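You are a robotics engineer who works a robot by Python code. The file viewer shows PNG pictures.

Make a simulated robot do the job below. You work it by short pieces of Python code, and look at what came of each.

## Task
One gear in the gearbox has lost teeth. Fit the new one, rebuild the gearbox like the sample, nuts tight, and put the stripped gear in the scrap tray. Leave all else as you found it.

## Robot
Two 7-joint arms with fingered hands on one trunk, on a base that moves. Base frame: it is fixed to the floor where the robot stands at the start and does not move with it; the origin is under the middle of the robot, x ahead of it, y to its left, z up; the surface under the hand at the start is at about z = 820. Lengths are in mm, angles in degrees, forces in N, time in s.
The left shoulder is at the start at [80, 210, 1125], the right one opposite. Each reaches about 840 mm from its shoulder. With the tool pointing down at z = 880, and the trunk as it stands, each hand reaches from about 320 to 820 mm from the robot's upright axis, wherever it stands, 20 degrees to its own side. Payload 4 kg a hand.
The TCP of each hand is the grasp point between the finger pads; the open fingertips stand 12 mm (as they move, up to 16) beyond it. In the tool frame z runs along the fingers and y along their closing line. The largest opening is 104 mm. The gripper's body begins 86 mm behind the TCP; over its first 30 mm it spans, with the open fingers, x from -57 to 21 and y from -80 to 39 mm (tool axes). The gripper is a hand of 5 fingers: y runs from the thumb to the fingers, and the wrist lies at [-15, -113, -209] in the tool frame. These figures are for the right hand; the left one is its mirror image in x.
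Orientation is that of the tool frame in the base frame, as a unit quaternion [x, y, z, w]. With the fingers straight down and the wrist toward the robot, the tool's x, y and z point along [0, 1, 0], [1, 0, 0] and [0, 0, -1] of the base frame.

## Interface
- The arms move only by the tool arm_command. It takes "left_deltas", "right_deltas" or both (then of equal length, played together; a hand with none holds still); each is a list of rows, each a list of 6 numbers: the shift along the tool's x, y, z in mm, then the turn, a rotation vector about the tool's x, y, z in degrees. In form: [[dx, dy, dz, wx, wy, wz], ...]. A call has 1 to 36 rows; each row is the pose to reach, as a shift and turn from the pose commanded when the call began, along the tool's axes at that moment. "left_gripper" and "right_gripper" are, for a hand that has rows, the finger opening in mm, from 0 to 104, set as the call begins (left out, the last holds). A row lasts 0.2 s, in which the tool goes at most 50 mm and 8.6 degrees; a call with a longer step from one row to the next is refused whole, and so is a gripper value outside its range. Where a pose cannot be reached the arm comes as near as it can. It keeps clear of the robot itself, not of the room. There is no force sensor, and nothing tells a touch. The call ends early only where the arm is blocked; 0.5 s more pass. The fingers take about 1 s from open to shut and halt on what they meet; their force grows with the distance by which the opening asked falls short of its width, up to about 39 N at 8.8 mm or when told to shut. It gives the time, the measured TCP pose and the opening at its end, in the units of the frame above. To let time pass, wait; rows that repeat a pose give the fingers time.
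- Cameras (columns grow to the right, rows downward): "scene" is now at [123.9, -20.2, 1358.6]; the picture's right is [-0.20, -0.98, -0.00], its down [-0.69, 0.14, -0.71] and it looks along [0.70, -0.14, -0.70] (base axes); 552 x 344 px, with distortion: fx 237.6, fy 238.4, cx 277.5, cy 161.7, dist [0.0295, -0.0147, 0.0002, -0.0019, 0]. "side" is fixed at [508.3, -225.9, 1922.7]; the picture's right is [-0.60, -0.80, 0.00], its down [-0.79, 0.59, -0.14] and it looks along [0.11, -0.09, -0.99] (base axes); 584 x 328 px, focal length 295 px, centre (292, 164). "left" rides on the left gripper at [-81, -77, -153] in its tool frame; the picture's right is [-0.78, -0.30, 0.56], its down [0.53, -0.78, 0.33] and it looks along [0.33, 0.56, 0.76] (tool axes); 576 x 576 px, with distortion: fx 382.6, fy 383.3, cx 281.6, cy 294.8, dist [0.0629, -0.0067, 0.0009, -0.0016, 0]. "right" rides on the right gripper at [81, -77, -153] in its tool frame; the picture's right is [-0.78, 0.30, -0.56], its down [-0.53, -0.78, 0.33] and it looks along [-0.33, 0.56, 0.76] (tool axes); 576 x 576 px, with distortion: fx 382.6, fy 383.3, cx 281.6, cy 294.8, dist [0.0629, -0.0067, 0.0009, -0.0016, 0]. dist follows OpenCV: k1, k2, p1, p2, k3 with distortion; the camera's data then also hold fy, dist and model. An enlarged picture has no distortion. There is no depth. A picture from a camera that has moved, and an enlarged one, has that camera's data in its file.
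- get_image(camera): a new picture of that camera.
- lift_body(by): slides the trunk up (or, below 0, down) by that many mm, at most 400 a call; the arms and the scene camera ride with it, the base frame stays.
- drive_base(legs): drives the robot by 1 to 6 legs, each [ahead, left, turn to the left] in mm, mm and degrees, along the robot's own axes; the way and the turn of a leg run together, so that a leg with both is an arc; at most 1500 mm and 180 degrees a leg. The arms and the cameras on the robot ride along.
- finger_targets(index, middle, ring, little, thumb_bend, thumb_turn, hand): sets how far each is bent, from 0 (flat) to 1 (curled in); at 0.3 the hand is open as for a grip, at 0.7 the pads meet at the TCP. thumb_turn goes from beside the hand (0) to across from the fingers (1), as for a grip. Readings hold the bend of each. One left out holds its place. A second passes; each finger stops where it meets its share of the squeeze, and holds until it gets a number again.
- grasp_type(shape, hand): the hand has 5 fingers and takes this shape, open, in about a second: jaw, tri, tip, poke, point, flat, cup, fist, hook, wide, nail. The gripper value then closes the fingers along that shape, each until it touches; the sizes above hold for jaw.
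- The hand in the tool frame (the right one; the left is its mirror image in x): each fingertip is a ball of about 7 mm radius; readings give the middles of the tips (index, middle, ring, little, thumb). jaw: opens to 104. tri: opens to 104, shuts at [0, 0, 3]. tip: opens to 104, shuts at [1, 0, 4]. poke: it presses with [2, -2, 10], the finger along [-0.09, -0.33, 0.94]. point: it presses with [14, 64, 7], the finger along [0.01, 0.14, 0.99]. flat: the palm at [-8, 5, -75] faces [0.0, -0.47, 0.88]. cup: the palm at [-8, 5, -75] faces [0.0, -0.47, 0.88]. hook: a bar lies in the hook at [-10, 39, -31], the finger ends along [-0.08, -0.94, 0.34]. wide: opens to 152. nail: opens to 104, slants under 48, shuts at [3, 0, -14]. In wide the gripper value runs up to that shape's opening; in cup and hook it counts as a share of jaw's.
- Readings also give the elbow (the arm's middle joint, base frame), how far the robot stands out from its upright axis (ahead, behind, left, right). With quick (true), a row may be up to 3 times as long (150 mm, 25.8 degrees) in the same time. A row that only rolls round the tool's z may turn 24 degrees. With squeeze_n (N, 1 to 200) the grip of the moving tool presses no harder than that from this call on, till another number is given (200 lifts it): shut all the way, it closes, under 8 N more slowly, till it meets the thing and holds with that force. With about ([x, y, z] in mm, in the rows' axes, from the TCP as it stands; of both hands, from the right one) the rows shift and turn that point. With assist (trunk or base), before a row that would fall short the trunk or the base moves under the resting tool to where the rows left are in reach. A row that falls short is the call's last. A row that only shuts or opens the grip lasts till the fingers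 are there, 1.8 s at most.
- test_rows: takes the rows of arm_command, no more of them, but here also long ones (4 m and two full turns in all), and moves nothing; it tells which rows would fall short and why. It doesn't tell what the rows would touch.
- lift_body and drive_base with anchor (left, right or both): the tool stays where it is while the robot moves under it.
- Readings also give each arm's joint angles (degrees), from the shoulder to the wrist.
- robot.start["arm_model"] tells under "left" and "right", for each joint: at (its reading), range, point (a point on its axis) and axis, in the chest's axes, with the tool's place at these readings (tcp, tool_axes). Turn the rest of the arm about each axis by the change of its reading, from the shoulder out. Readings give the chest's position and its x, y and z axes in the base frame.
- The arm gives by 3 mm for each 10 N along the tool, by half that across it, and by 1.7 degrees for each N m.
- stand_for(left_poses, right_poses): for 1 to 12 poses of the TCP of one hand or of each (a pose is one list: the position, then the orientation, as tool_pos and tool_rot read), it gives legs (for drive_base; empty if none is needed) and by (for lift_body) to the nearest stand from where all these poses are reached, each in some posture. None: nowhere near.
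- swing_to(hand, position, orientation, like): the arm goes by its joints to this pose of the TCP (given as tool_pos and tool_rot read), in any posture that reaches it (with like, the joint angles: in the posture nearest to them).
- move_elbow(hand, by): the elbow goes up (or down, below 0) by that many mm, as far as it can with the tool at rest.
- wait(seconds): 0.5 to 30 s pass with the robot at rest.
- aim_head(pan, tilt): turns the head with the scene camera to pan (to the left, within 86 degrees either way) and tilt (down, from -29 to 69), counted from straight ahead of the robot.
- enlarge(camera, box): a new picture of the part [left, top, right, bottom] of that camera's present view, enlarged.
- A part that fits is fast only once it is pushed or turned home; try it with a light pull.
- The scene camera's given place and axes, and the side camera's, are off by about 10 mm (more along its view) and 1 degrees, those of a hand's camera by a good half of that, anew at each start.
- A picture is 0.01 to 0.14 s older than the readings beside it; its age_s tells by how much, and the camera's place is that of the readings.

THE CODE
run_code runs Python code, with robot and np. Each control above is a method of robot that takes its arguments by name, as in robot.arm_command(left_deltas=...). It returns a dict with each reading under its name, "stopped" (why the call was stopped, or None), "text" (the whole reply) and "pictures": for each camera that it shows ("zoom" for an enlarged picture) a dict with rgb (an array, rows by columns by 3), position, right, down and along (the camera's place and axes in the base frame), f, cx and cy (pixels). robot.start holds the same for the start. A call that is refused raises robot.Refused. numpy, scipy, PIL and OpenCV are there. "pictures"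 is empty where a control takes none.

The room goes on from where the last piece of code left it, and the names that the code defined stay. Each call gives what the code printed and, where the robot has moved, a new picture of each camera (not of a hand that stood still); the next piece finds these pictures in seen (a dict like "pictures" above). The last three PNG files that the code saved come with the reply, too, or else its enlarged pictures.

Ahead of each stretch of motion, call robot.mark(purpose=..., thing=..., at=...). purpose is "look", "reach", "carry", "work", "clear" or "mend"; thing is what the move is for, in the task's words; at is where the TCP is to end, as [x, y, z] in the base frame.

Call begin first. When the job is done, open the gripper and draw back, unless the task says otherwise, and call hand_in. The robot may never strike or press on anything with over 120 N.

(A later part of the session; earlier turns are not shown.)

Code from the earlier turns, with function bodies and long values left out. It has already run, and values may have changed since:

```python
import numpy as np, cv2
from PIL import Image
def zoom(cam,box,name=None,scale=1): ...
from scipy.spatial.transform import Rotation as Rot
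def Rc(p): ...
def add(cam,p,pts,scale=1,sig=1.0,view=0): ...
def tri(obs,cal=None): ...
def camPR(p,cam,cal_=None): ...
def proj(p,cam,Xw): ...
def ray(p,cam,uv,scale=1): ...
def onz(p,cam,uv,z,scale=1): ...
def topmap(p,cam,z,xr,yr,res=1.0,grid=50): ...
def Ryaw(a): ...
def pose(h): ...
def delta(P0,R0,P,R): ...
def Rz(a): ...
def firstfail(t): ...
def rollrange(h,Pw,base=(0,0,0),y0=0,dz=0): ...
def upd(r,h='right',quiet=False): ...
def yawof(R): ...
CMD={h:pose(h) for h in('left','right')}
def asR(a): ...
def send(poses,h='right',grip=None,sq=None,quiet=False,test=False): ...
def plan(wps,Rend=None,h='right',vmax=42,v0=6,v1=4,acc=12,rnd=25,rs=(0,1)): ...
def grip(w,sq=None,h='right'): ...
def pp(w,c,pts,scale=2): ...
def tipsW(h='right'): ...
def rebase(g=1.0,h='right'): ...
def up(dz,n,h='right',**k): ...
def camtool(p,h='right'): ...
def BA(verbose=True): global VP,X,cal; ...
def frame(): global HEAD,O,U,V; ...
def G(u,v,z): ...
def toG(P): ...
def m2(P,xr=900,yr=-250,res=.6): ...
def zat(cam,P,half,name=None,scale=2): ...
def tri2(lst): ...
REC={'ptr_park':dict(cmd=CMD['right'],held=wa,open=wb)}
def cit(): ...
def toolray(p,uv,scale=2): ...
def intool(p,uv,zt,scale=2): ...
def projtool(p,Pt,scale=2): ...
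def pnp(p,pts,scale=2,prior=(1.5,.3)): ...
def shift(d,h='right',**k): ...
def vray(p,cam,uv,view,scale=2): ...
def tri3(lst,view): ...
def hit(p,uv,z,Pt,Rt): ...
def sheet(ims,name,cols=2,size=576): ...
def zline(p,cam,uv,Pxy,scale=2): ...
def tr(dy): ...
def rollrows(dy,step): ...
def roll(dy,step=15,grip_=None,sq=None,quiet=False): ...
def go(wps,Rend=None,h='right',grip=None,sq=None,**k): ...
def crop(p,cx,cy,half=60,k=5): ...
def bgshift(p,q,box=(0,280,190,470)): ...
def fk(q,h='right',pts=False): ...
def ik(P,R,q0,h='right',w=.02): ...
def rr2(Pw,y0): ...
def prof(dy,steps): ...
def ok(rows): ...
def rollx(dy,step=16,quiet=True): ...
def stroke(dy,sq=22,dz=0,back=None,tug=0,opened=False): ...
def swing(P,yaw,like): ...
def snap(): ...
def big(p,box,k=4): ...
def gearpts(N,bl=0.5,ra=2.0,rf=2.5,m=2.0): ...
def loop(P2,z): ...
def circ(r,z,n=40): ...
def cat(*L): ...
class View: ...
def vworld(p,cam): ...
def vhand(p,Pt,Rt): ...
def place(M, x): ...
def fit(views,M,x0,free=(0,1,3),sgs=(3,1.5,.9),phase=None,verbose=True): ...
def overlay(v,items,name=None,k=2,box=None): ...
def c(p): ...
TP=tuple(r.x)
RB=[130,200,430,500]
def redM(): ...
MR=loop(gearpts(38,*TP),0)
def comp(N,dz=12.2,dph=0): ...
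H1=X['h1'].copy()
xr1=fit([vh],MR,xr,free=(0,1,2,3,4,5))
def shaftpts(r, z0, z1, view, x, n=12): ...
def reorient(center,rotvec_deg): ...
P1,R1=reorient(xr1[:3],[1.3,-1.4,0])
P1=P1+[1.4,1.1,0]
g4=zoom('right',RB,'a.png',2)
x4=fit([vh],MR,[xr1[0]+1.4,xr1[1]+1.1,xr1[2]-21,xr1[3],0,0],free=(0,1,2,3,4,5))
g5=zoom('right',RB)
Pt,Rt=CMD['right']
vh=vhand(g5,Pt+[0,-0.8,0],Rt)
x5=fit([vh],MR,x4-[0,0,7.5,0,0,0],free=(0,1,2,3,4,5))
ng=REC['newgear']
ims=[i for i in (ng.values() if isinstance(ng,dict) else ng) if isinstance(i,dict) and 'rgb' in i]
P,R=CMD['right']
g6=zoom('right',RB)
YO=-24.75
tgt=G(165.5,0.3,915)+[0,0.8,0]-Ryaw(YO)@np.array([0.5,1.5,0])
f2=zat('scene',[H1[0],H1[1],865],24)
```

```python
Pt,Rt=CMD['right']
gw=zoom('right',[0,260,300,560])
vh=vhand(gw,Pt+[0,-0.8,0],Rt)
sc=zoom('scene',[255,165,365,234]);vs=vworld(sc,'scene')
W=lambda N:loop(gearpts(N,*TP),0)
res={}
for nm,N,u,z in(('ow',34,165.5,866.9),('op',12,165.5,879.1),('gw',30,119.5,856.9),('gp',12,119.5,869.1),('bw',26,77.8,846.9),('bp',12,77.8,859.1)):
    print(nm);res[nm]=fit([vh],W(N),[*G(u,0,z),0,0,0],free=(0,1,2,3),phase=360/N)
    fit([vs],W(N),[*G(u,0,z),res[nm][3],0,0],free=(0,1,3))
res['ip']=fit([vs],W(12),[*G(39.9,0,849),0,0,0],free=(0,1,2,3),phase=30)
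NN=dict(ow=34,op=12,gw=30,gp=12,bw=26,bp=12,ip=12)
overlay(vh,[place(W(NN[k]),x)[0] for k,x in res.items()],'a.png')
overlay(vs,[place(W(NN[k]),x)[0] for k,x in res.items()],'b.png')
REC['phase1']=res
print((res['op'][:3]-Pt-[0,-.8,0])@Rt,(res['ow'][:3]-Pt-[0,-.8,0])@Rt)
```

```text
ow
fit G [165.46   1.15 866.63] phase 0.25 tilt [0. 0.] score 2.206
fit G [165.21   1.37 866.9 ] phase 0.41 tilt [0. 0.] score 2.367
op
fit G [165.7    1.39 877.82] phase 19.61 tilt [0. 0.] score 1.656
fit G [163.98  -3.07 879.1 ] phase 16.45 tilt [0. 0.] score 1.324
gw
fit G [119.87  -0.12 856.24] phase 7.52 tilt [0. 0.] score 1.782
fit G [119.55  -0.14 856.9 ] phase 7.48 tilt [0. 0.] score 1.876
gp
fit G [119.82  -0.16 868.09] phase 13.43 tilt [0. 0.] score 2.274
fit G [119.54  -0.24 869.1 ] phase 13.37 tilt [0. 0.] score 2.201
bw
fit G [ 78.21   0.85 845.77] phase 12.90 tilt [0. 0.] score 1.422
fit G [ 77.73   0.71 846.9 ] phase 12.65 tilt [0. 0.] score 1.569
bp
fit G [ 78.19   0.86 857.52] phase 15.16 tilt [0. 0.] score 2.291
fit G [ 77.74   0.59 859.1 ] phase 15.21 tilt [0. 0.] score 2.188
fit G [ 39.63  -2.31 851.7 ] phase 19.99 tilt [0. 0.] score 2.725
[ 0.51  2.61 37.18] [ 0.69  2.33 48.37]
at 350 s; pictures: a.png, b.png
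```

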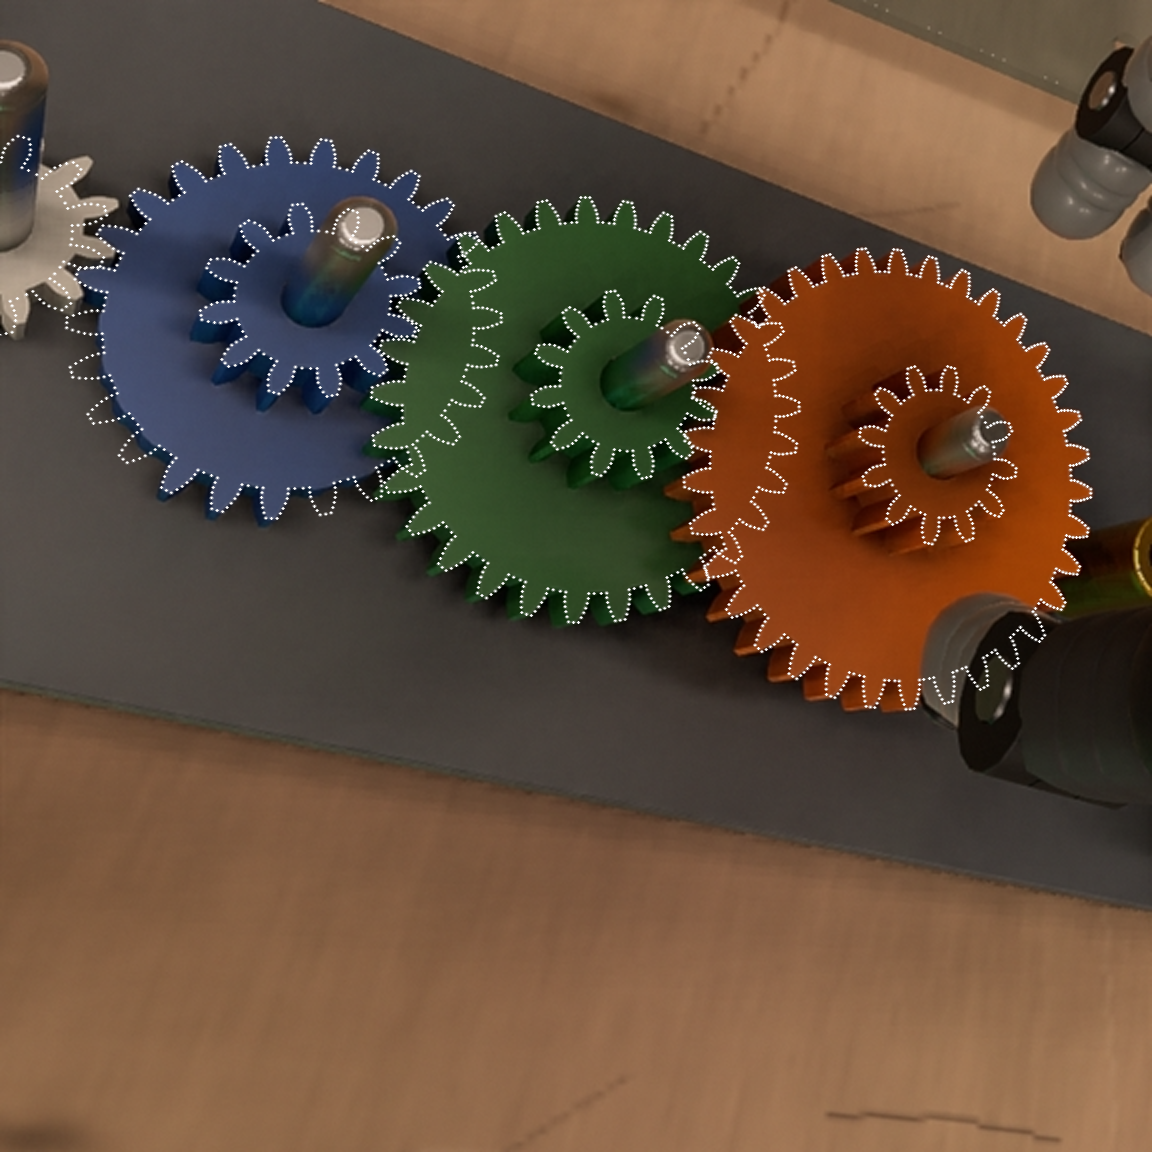

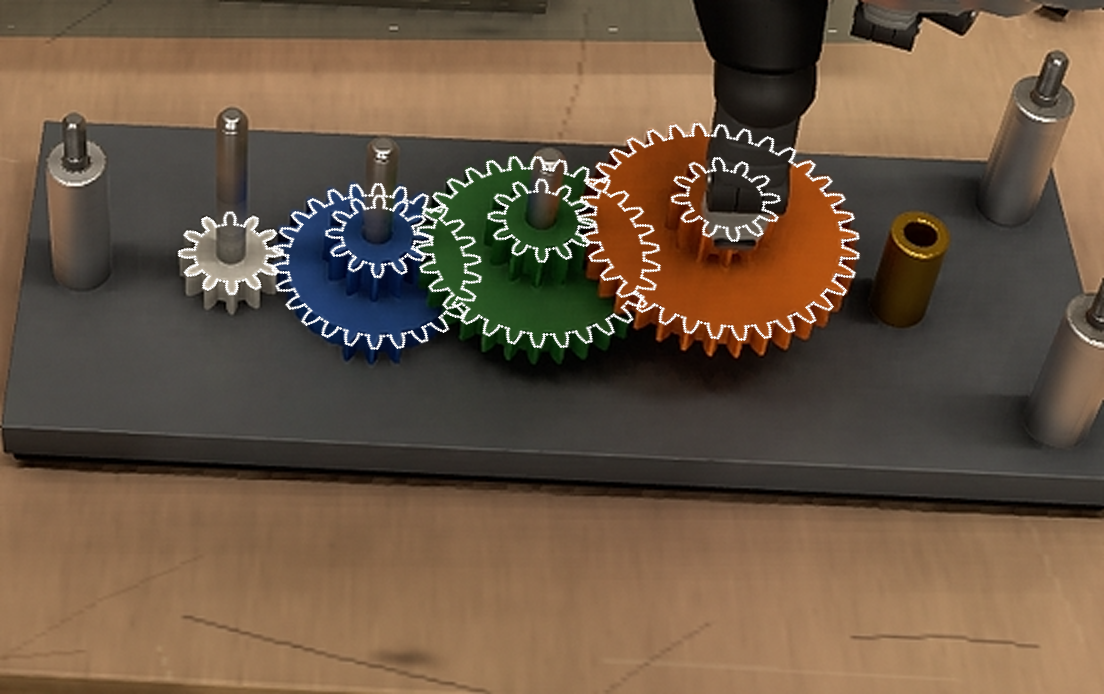

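```python
P,R=CMD['right']
tgt=P+R@np.array([0.1,0.95,0])-[0,0,37.2]
robot.mark(purpose='reach',thing='orange gear',at=[float(x) for x in tgt])
go([[tgt[0],tgt[1],P[2]-12],tgt],None,grip=38,v0=6,v1=3,acc=6,rnd=5)
PB=[150,260,370,480]
g8=zoom('right',PB)
grip(10,14)
g9=zoom('right',PB,'a.png',2)
def fit_t(g,M,x0,free=(0,1,2,3,4,5),**k):
    Pt,Rt=CMD['right'];v=vhand(g,Pt+[0,-0.8,0],Rt)
    x=fit([v],M,x0,free=free,**k);print('   tool',(x[:3]-Pt-[0,-.8,0])@Rt);return x,v
def comp(N,pw,pp_,dz=12.0):
    return cat(loop(gearpts(N,*TP),0),loop(gearpts(12,*TP)@Rz(pp_-pw)[:2,:2].T,dz))
MO=comp(34,9.14,17.85)
x8,v8=fit_t(g8,MO,[*res['ow'][:3],10.9,0,0]);x9,v9=fit_t(g9,MO,x8)
overlay(v9,[place(MO,x9)[0]],'b.png')
```

```text
t=352.4 stop: None P [ 607.5 -193.4  878.8] yaw -24.7 err [ 1.77 -1.    1.  ] [0.25 0.03 0.1 ] w 38.1
t=353.1 stop: None P [ 607.2 -193.4  879.2] yaw -24.7 err [ 1.47 -1.    1.4 ] [0.25 0.03 0.1 ] w 19.3
 tips [9.1, 16.4, 3.6] [-9.2, 16.9, 4.0] [0.6, -18.7, 3.2]
fit G [165.77   1.2  866.36] phase 10.78 tilt [0.05 0.04] score 1.594
   tool [ 0.29  1.48 11.44]
fit G [165.57   1.09 866.12] phase 10.98 tilt [-0.46 -0.45] score 1.590
   tool [ 0.48  1.34 11.68]
at 353 s; pictures: scene, right, side, a.png, b.png
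```

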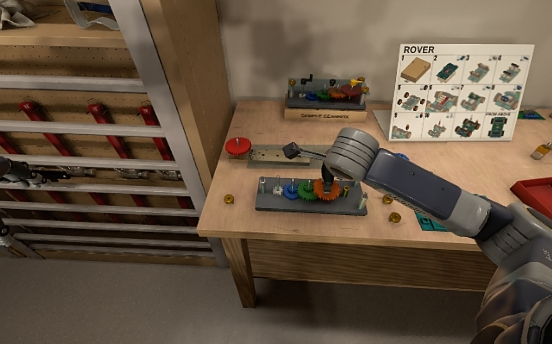

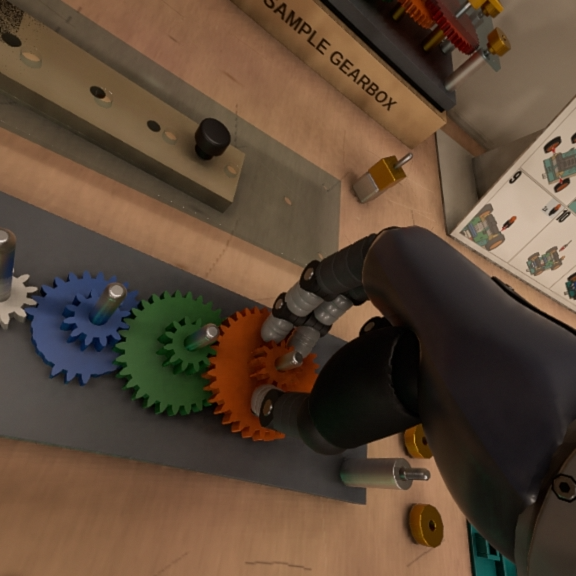

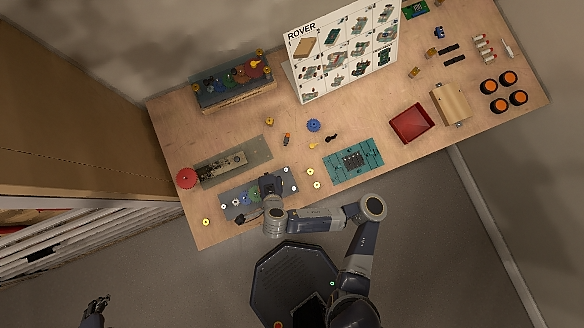

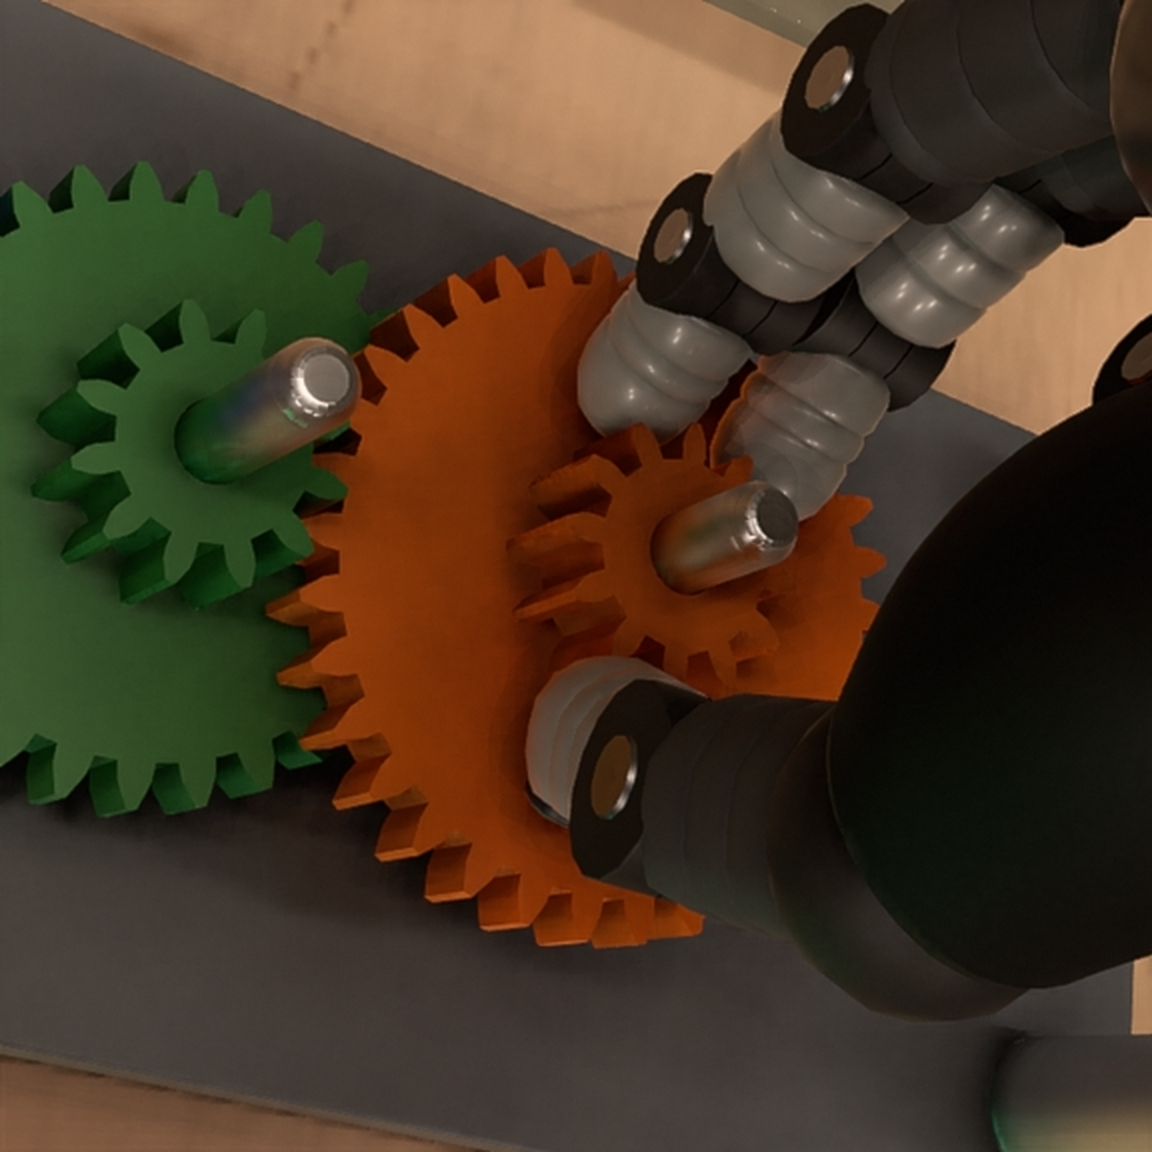

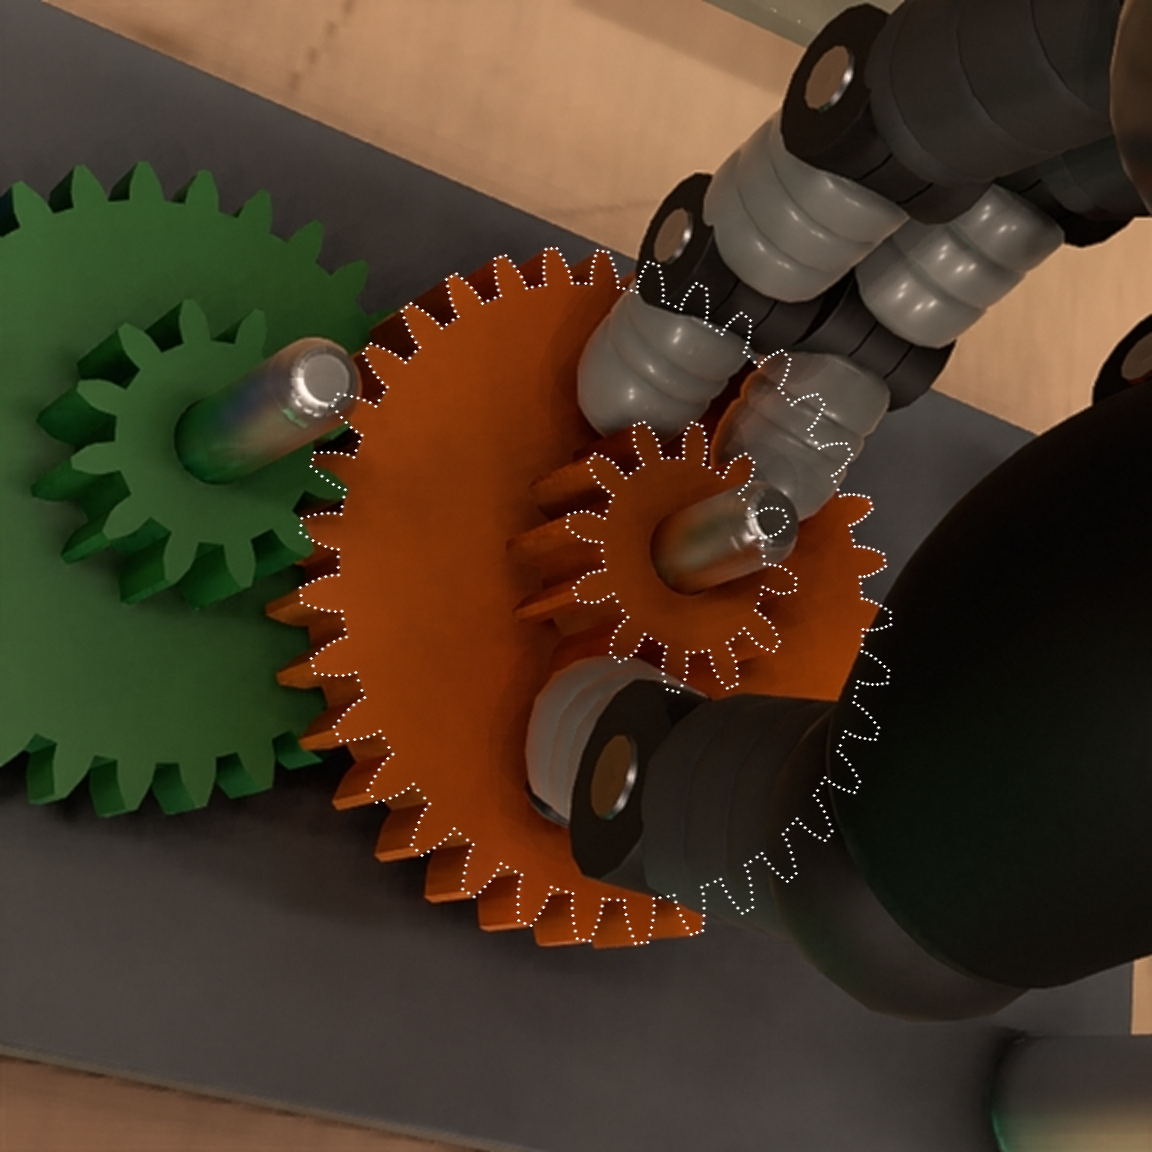

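```python
P,R=CMD['right'];REC['or_pick']=dict(cmd=(P,R),x=x9)
robot.mark(purpose='carry',thing='orange gear',at=[float(x) for x in P+[0,0,60]])
send([(P+[0,0,d]-V*0.5*min(1,d/5),R) for d in(2,5.5,9)])
g=zoom('right',PB,'a.png',2)
b=zat('scene',G(165,0,870),40,'b.png')
x10,v=fit_t(g,MO,x9+[0,0,9,0,0,0])
```

```text
t=354.2 stop: None P [ 606.9 -194.1  887.1] yaw -24.7 err [ 1.66 -1.82  0.3 ] [0.25 0.03 0.1 ] w 17.3
fit G [165.91   0.46 875.39] phase 10.96 tilt [-0.61  1.01] score 1.609
   tool [ 0.12  1.27 11.41]
at 354 s; pictures: scene, right, side, a.png, b.png
```

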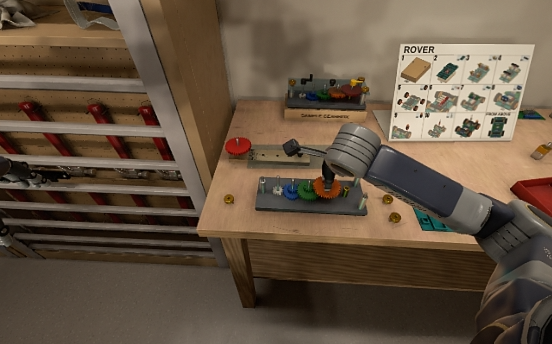

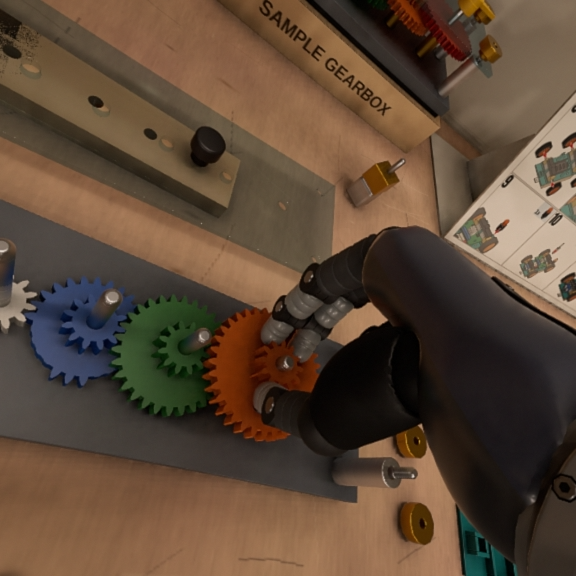

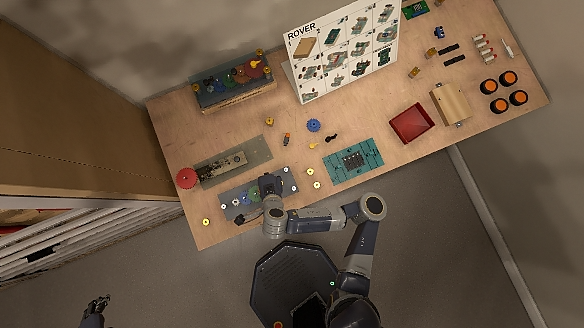

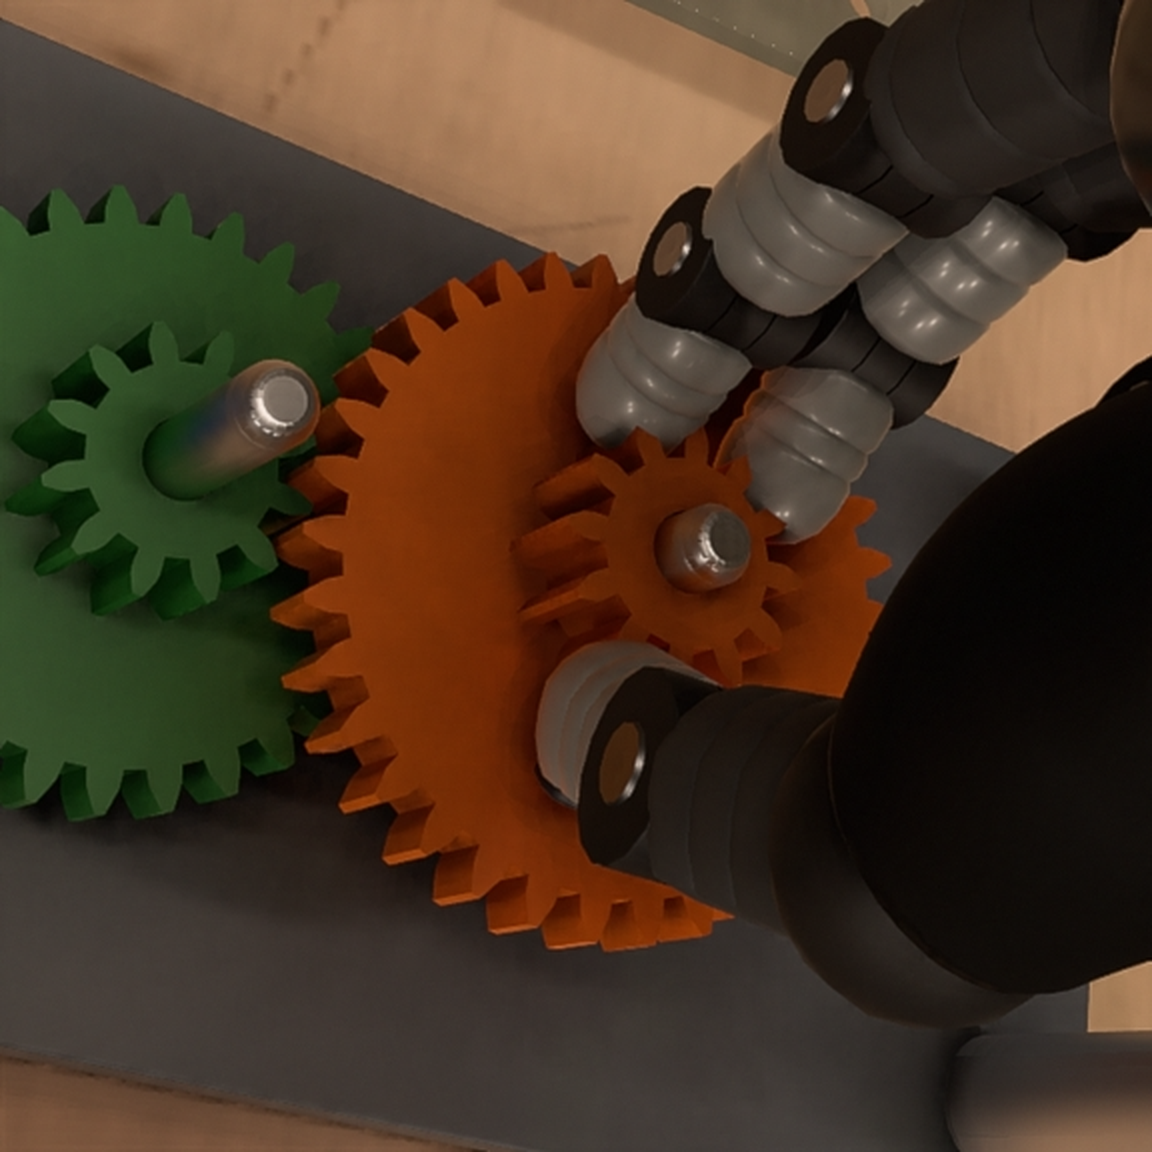

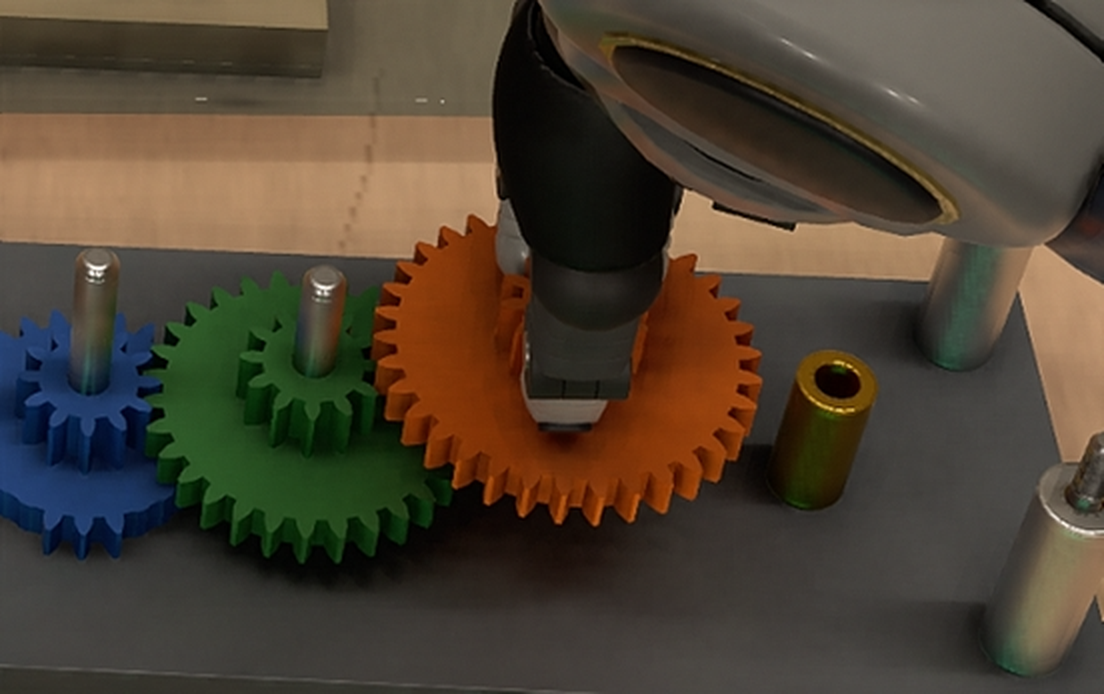

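```python
def topview(cam,u0,u1,v0,v1,z=823,k=2,name='c.png',marks=(),box=None):
    p=zoom(cam,box) if box else robot.get_image(camera=cam)['pictures'][cam]
    uu,vv=np.meshgrid(np.arange(u0,u1,1/k),np.arange(v1,v0,-1/k))
    Wp=G(0,0,z)+uu[...,None]*U+vv[...,None]*V
    a=proj(p,cam,Wp.reshape(-1,3)).reshape(*uu.shape,2).astype(np.float32)
    im=cv2.remap(p['rgb'],a[...,0],a[...,1],cv2.INTER_CUBIC)
    for u in range(int(np.ceil(u0/50))*50,u1,50): cv2.putText(im,str(u),(int((u-u0)*k)-10,12),0,.4,(255,255,0));cv2.line(im,(int((u-u0)*k),14),(int((u-u0)*k),24),(255,255,0))
    for v in range(int(np.ceil(v0/50))*50,v1,50): cv2.putText(im,str(v),(12,int((v1-v)*k)+4),0,.4,(255,255,0));cv2.line(im,(0,int((v1-v)*k)),(10,int((v1-v)*k)),(255,255,0))
    for u,v,r in marks: cv2.circle(im,(int((u-u0)*k),int((v1-v)*k)),int(r*k),(255,255,255),1,cv2.LINE_AA)
    Image.fromarray(im).save(name)
topview('side',-170,680,-120,280,k=1.6,name='c.png',marks=[(300,88,35.5),(-85,45,35.5),(535,100,35.5)],box=[165,80,420,260])
```

```text
at 354 s; pictures: c.png
```

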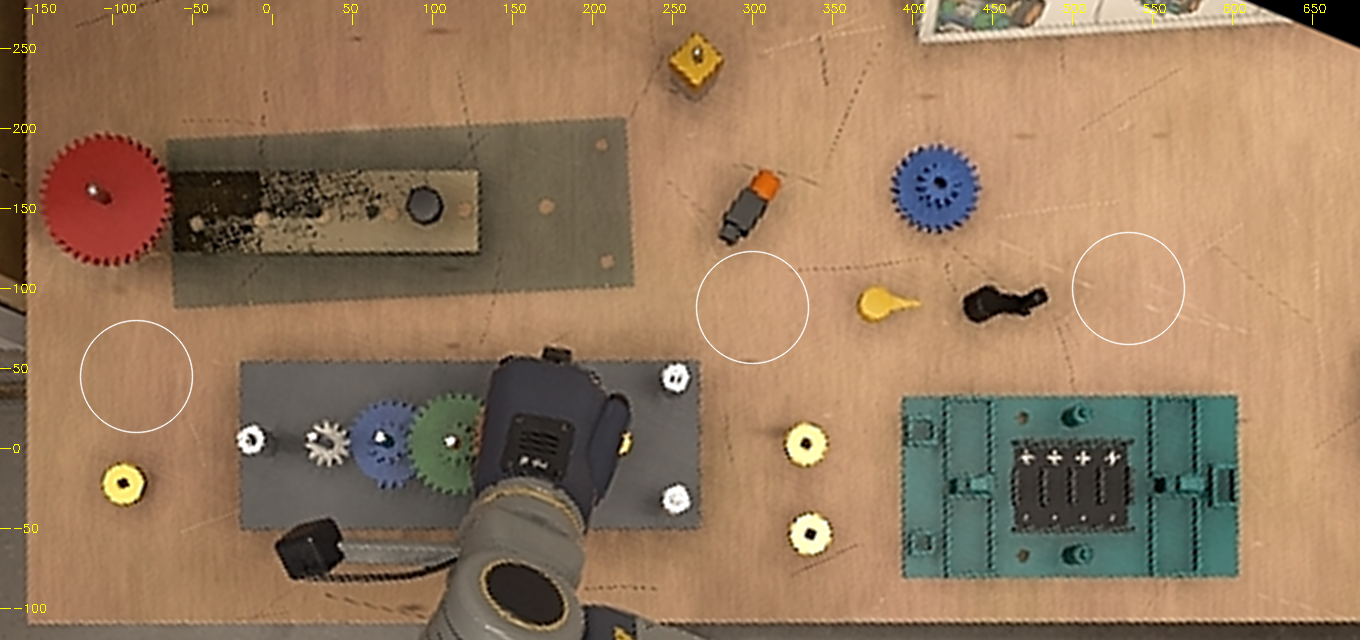

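```python
P,R=CMD['right']
tgt=G(310,72,842.0)
robot.mark(purpose='carry',thing='orange gear',at=[float(x) for x in tgt])
send([(P+[0,0,d],R) for d in(4,10,17,24,31)],quiet=True)
ga=zoom('right',PB);ba=zat('scene',G(165,0,880),40)
xa,v=fit_t(ga,MO,x10+[0,0,31,0,0,0])
sheet([ga,ba],'a.png',2,640)
```

```text
fit G [166.4    0.42 906.3 ] phase 12.01 tilt [-1.63  1.5 ] score 1.603
   tool [-0.37  1.32 11.5 ]
at 356 s; pictures: scene, right, side, a.png
```

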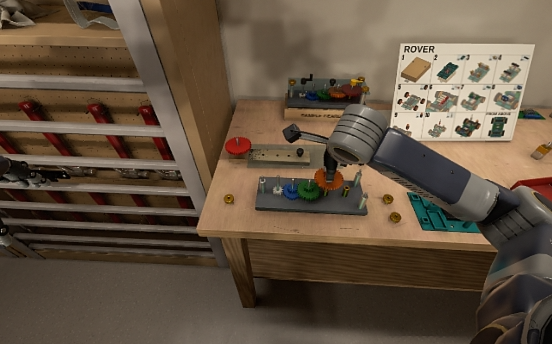

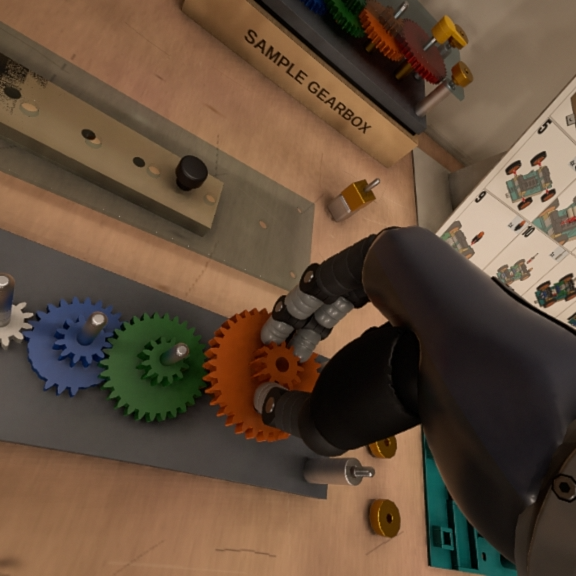

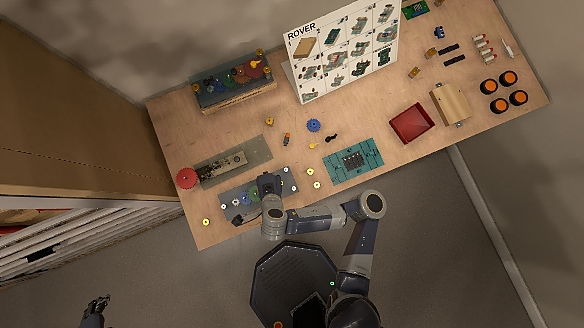

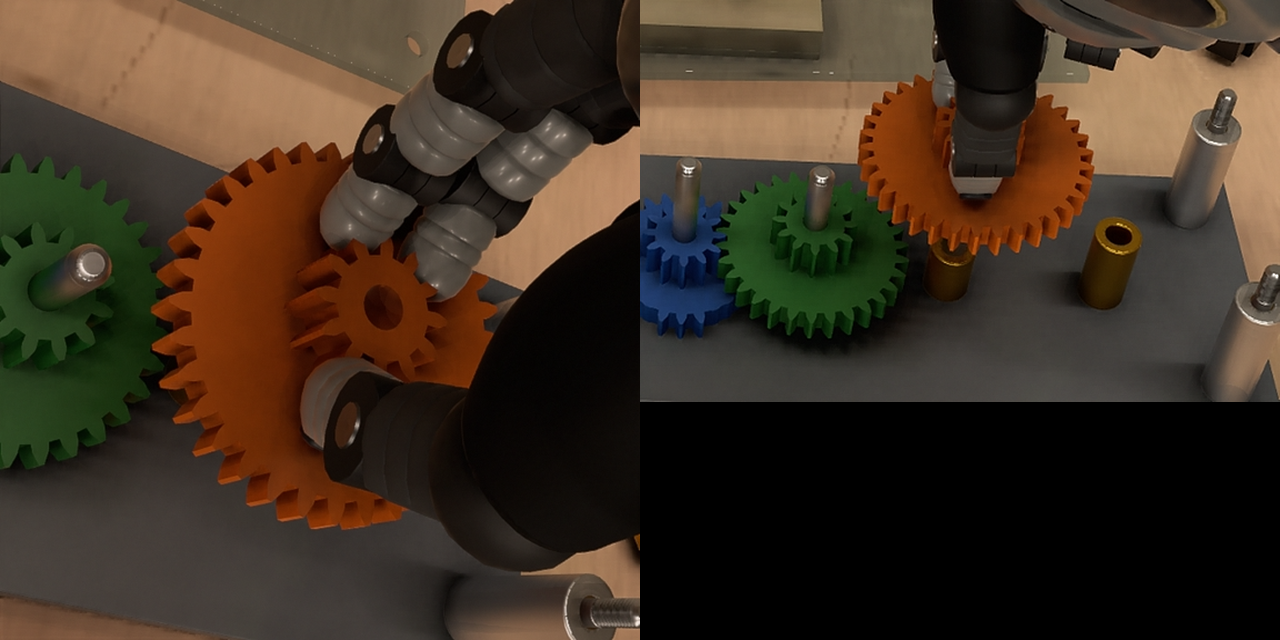

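```python
P,R=CMD['right'];d=(tgt-P);d[2]=0;d/=np.linalg.norm(d)
send([(P+[0,0,5],R),(P+[0,0,10]+1.5*d,R),(P+[0,0,12]+6*d,R)],quiet=True)
gb=zoom('right',PB);bb=zat('scene',G(165,0,880),40)
xb,v=fit_t(gb,MO,xa+[*(6*d[:2]),12,0,0,0])
sheet([gb,bb,ba],'a.png',2,640)
```

```text
fit G [171.8    3.13 918.24] phase 11.99 tilt [-1.66  1.53] score 1.615
   tool [-0.41  1.34 11.56]
at 357 s; pictures: scene, right, side, a.png
```

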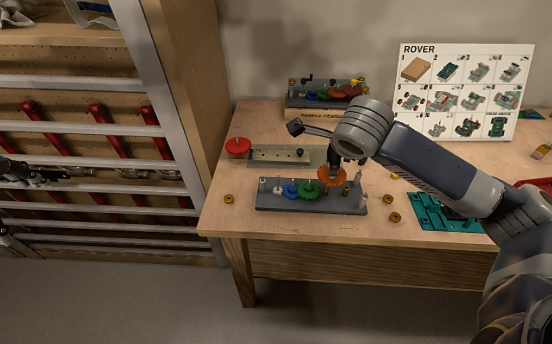

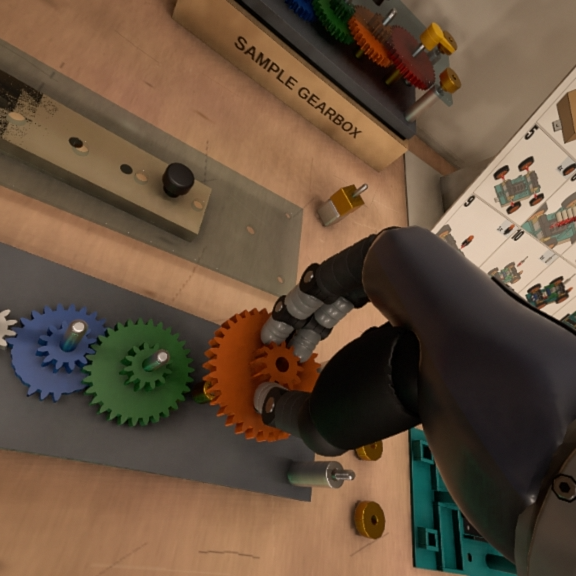

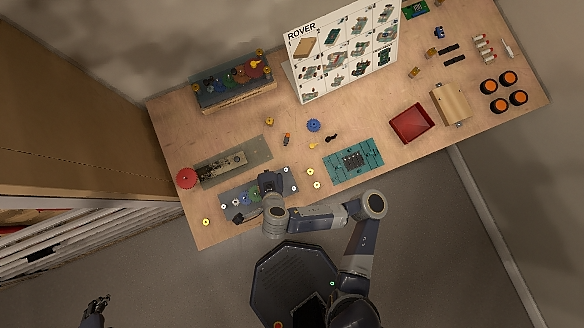

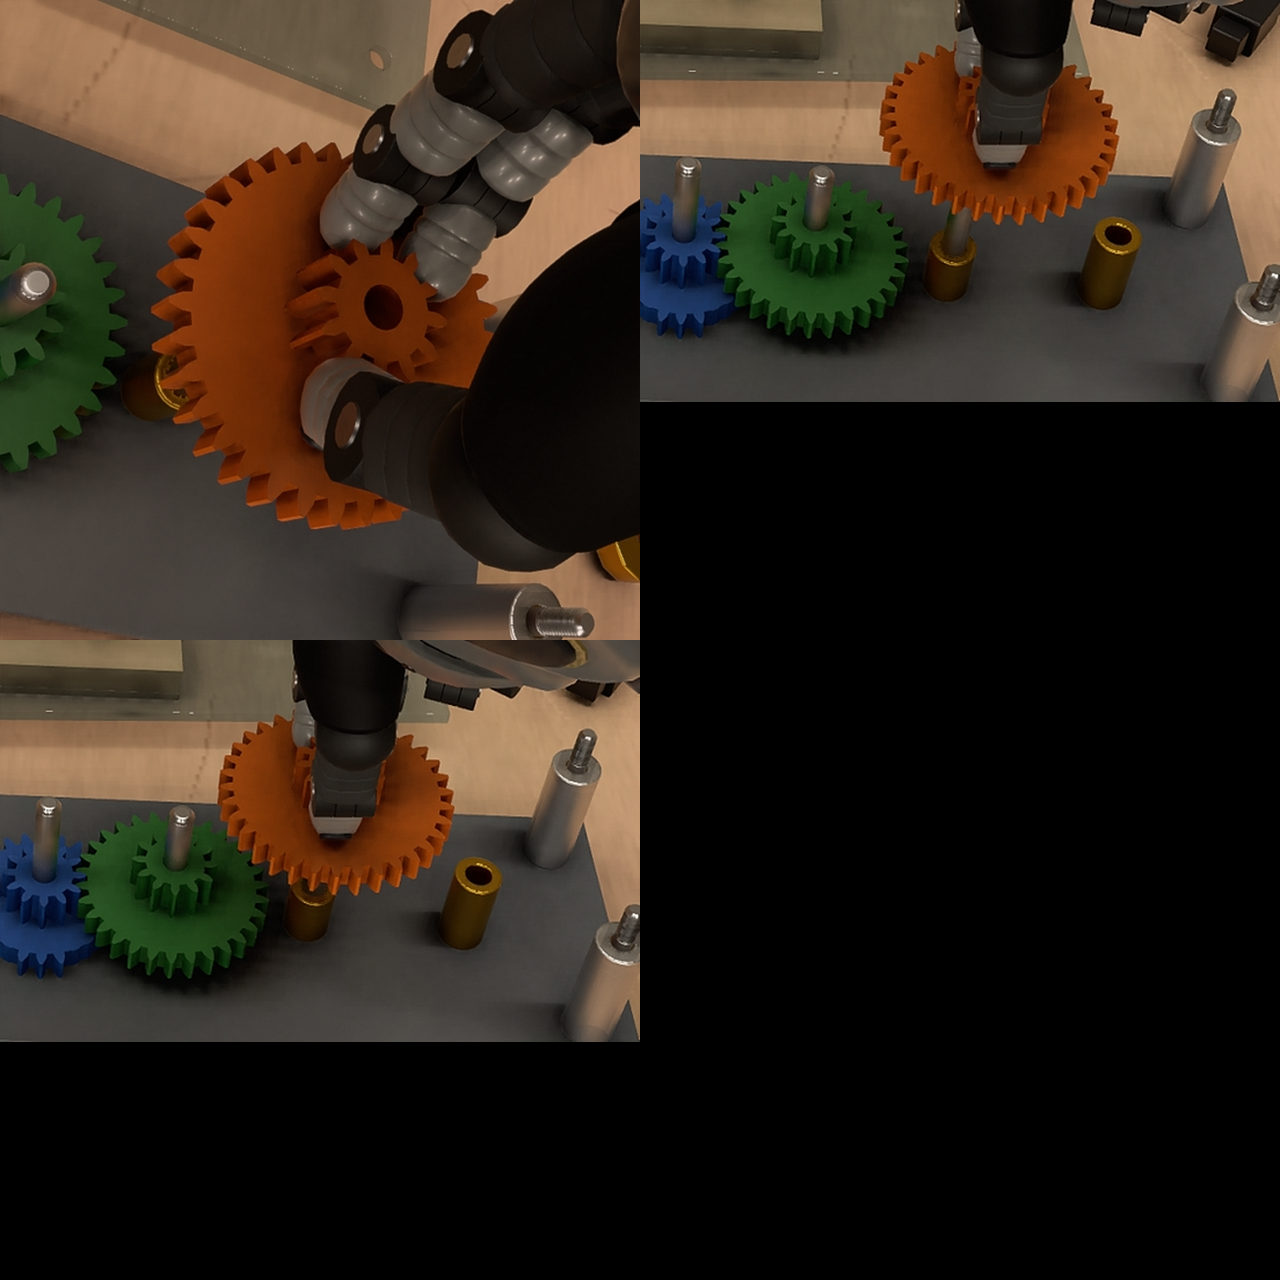

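```python
P,R=CMD['right']
go([[tgt[0],tgt[1],930],tgt+[0,0,12],tgt],None,v0=10,v1=2.5,acc=9,rnd=22)
gc=zoom('right',PB)
xc,v=fit_t(gc,MO,[*(tgt+R@np.array([-.4,1.3,11.5])+[0,-.8,0]),12,0,0])
robot.mark(purpose='clear',thing='orange gear',at=[float(x) for x in tgt+[0,0,70]])
send([CMD['right']],grip=42,quiet=True)
gd=zoom('right',PB);xd,v=fit_t(gd,MO,xc)
REC['or_park']=dict(cmd=CMD['right'],x=xd)
YG=-1.6
t2=G(119.6,-0.1,912)+[0,0.8,0]-Ryaw(YG)@np.array([0.3,1.4,0])
robot.mark(purpose='reach',thing='green gear',at=[float(x) for x in t2-[0,0,44]])
go([[tgt[0],tgt[1],924],[t2[0],t2[1],924],t2],YG,v0=6,acc=10,rnd=20,rs=(.25,.9))
ge=zoom('right',[0,260,300,560])
MG=comp(30,7.5,13.4)
xg,v=fit_t(ge,MG,[*G(119.6,0,856.5),7.5,0,0])
overlay(v,[place(MG,xg)[0]],'a.png')
sheet([gc,gd],'b.png')
```

```text
t=359.2 stop: None P [ 640.9 -353.2  843.4] yaw -24.7 err [ 0.59 -2.43  1.4 ] [0.25 0.03 0.1 ] w 16.6
fit G [311.04  73.49 830.24] phase 11.60 tilt [-0.13  1.37] score 1.644
   tool [-0.03  1.32 11.76]
fit G [310.93  73.24 827.83] phase 11.26 tilt [-0.08 -0.04] score 1.705
   tool [ 0.03  1.06 14.17]
t=363.4 stop: None P [ 618.1 -149.7  912.2] yaw -1.8 err [ 2.2  -1.76  0.2 ] [-0.16 -0.16 -0.18] w 40.4
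fit G [119.45  -0.24 857.11] phase 7.64 tilt [0.18 0.09] score 1.973
   tool [ 0.48  1.3  54.89]
at 363 s; pictures: scene, right, side, a.png, b.png
```

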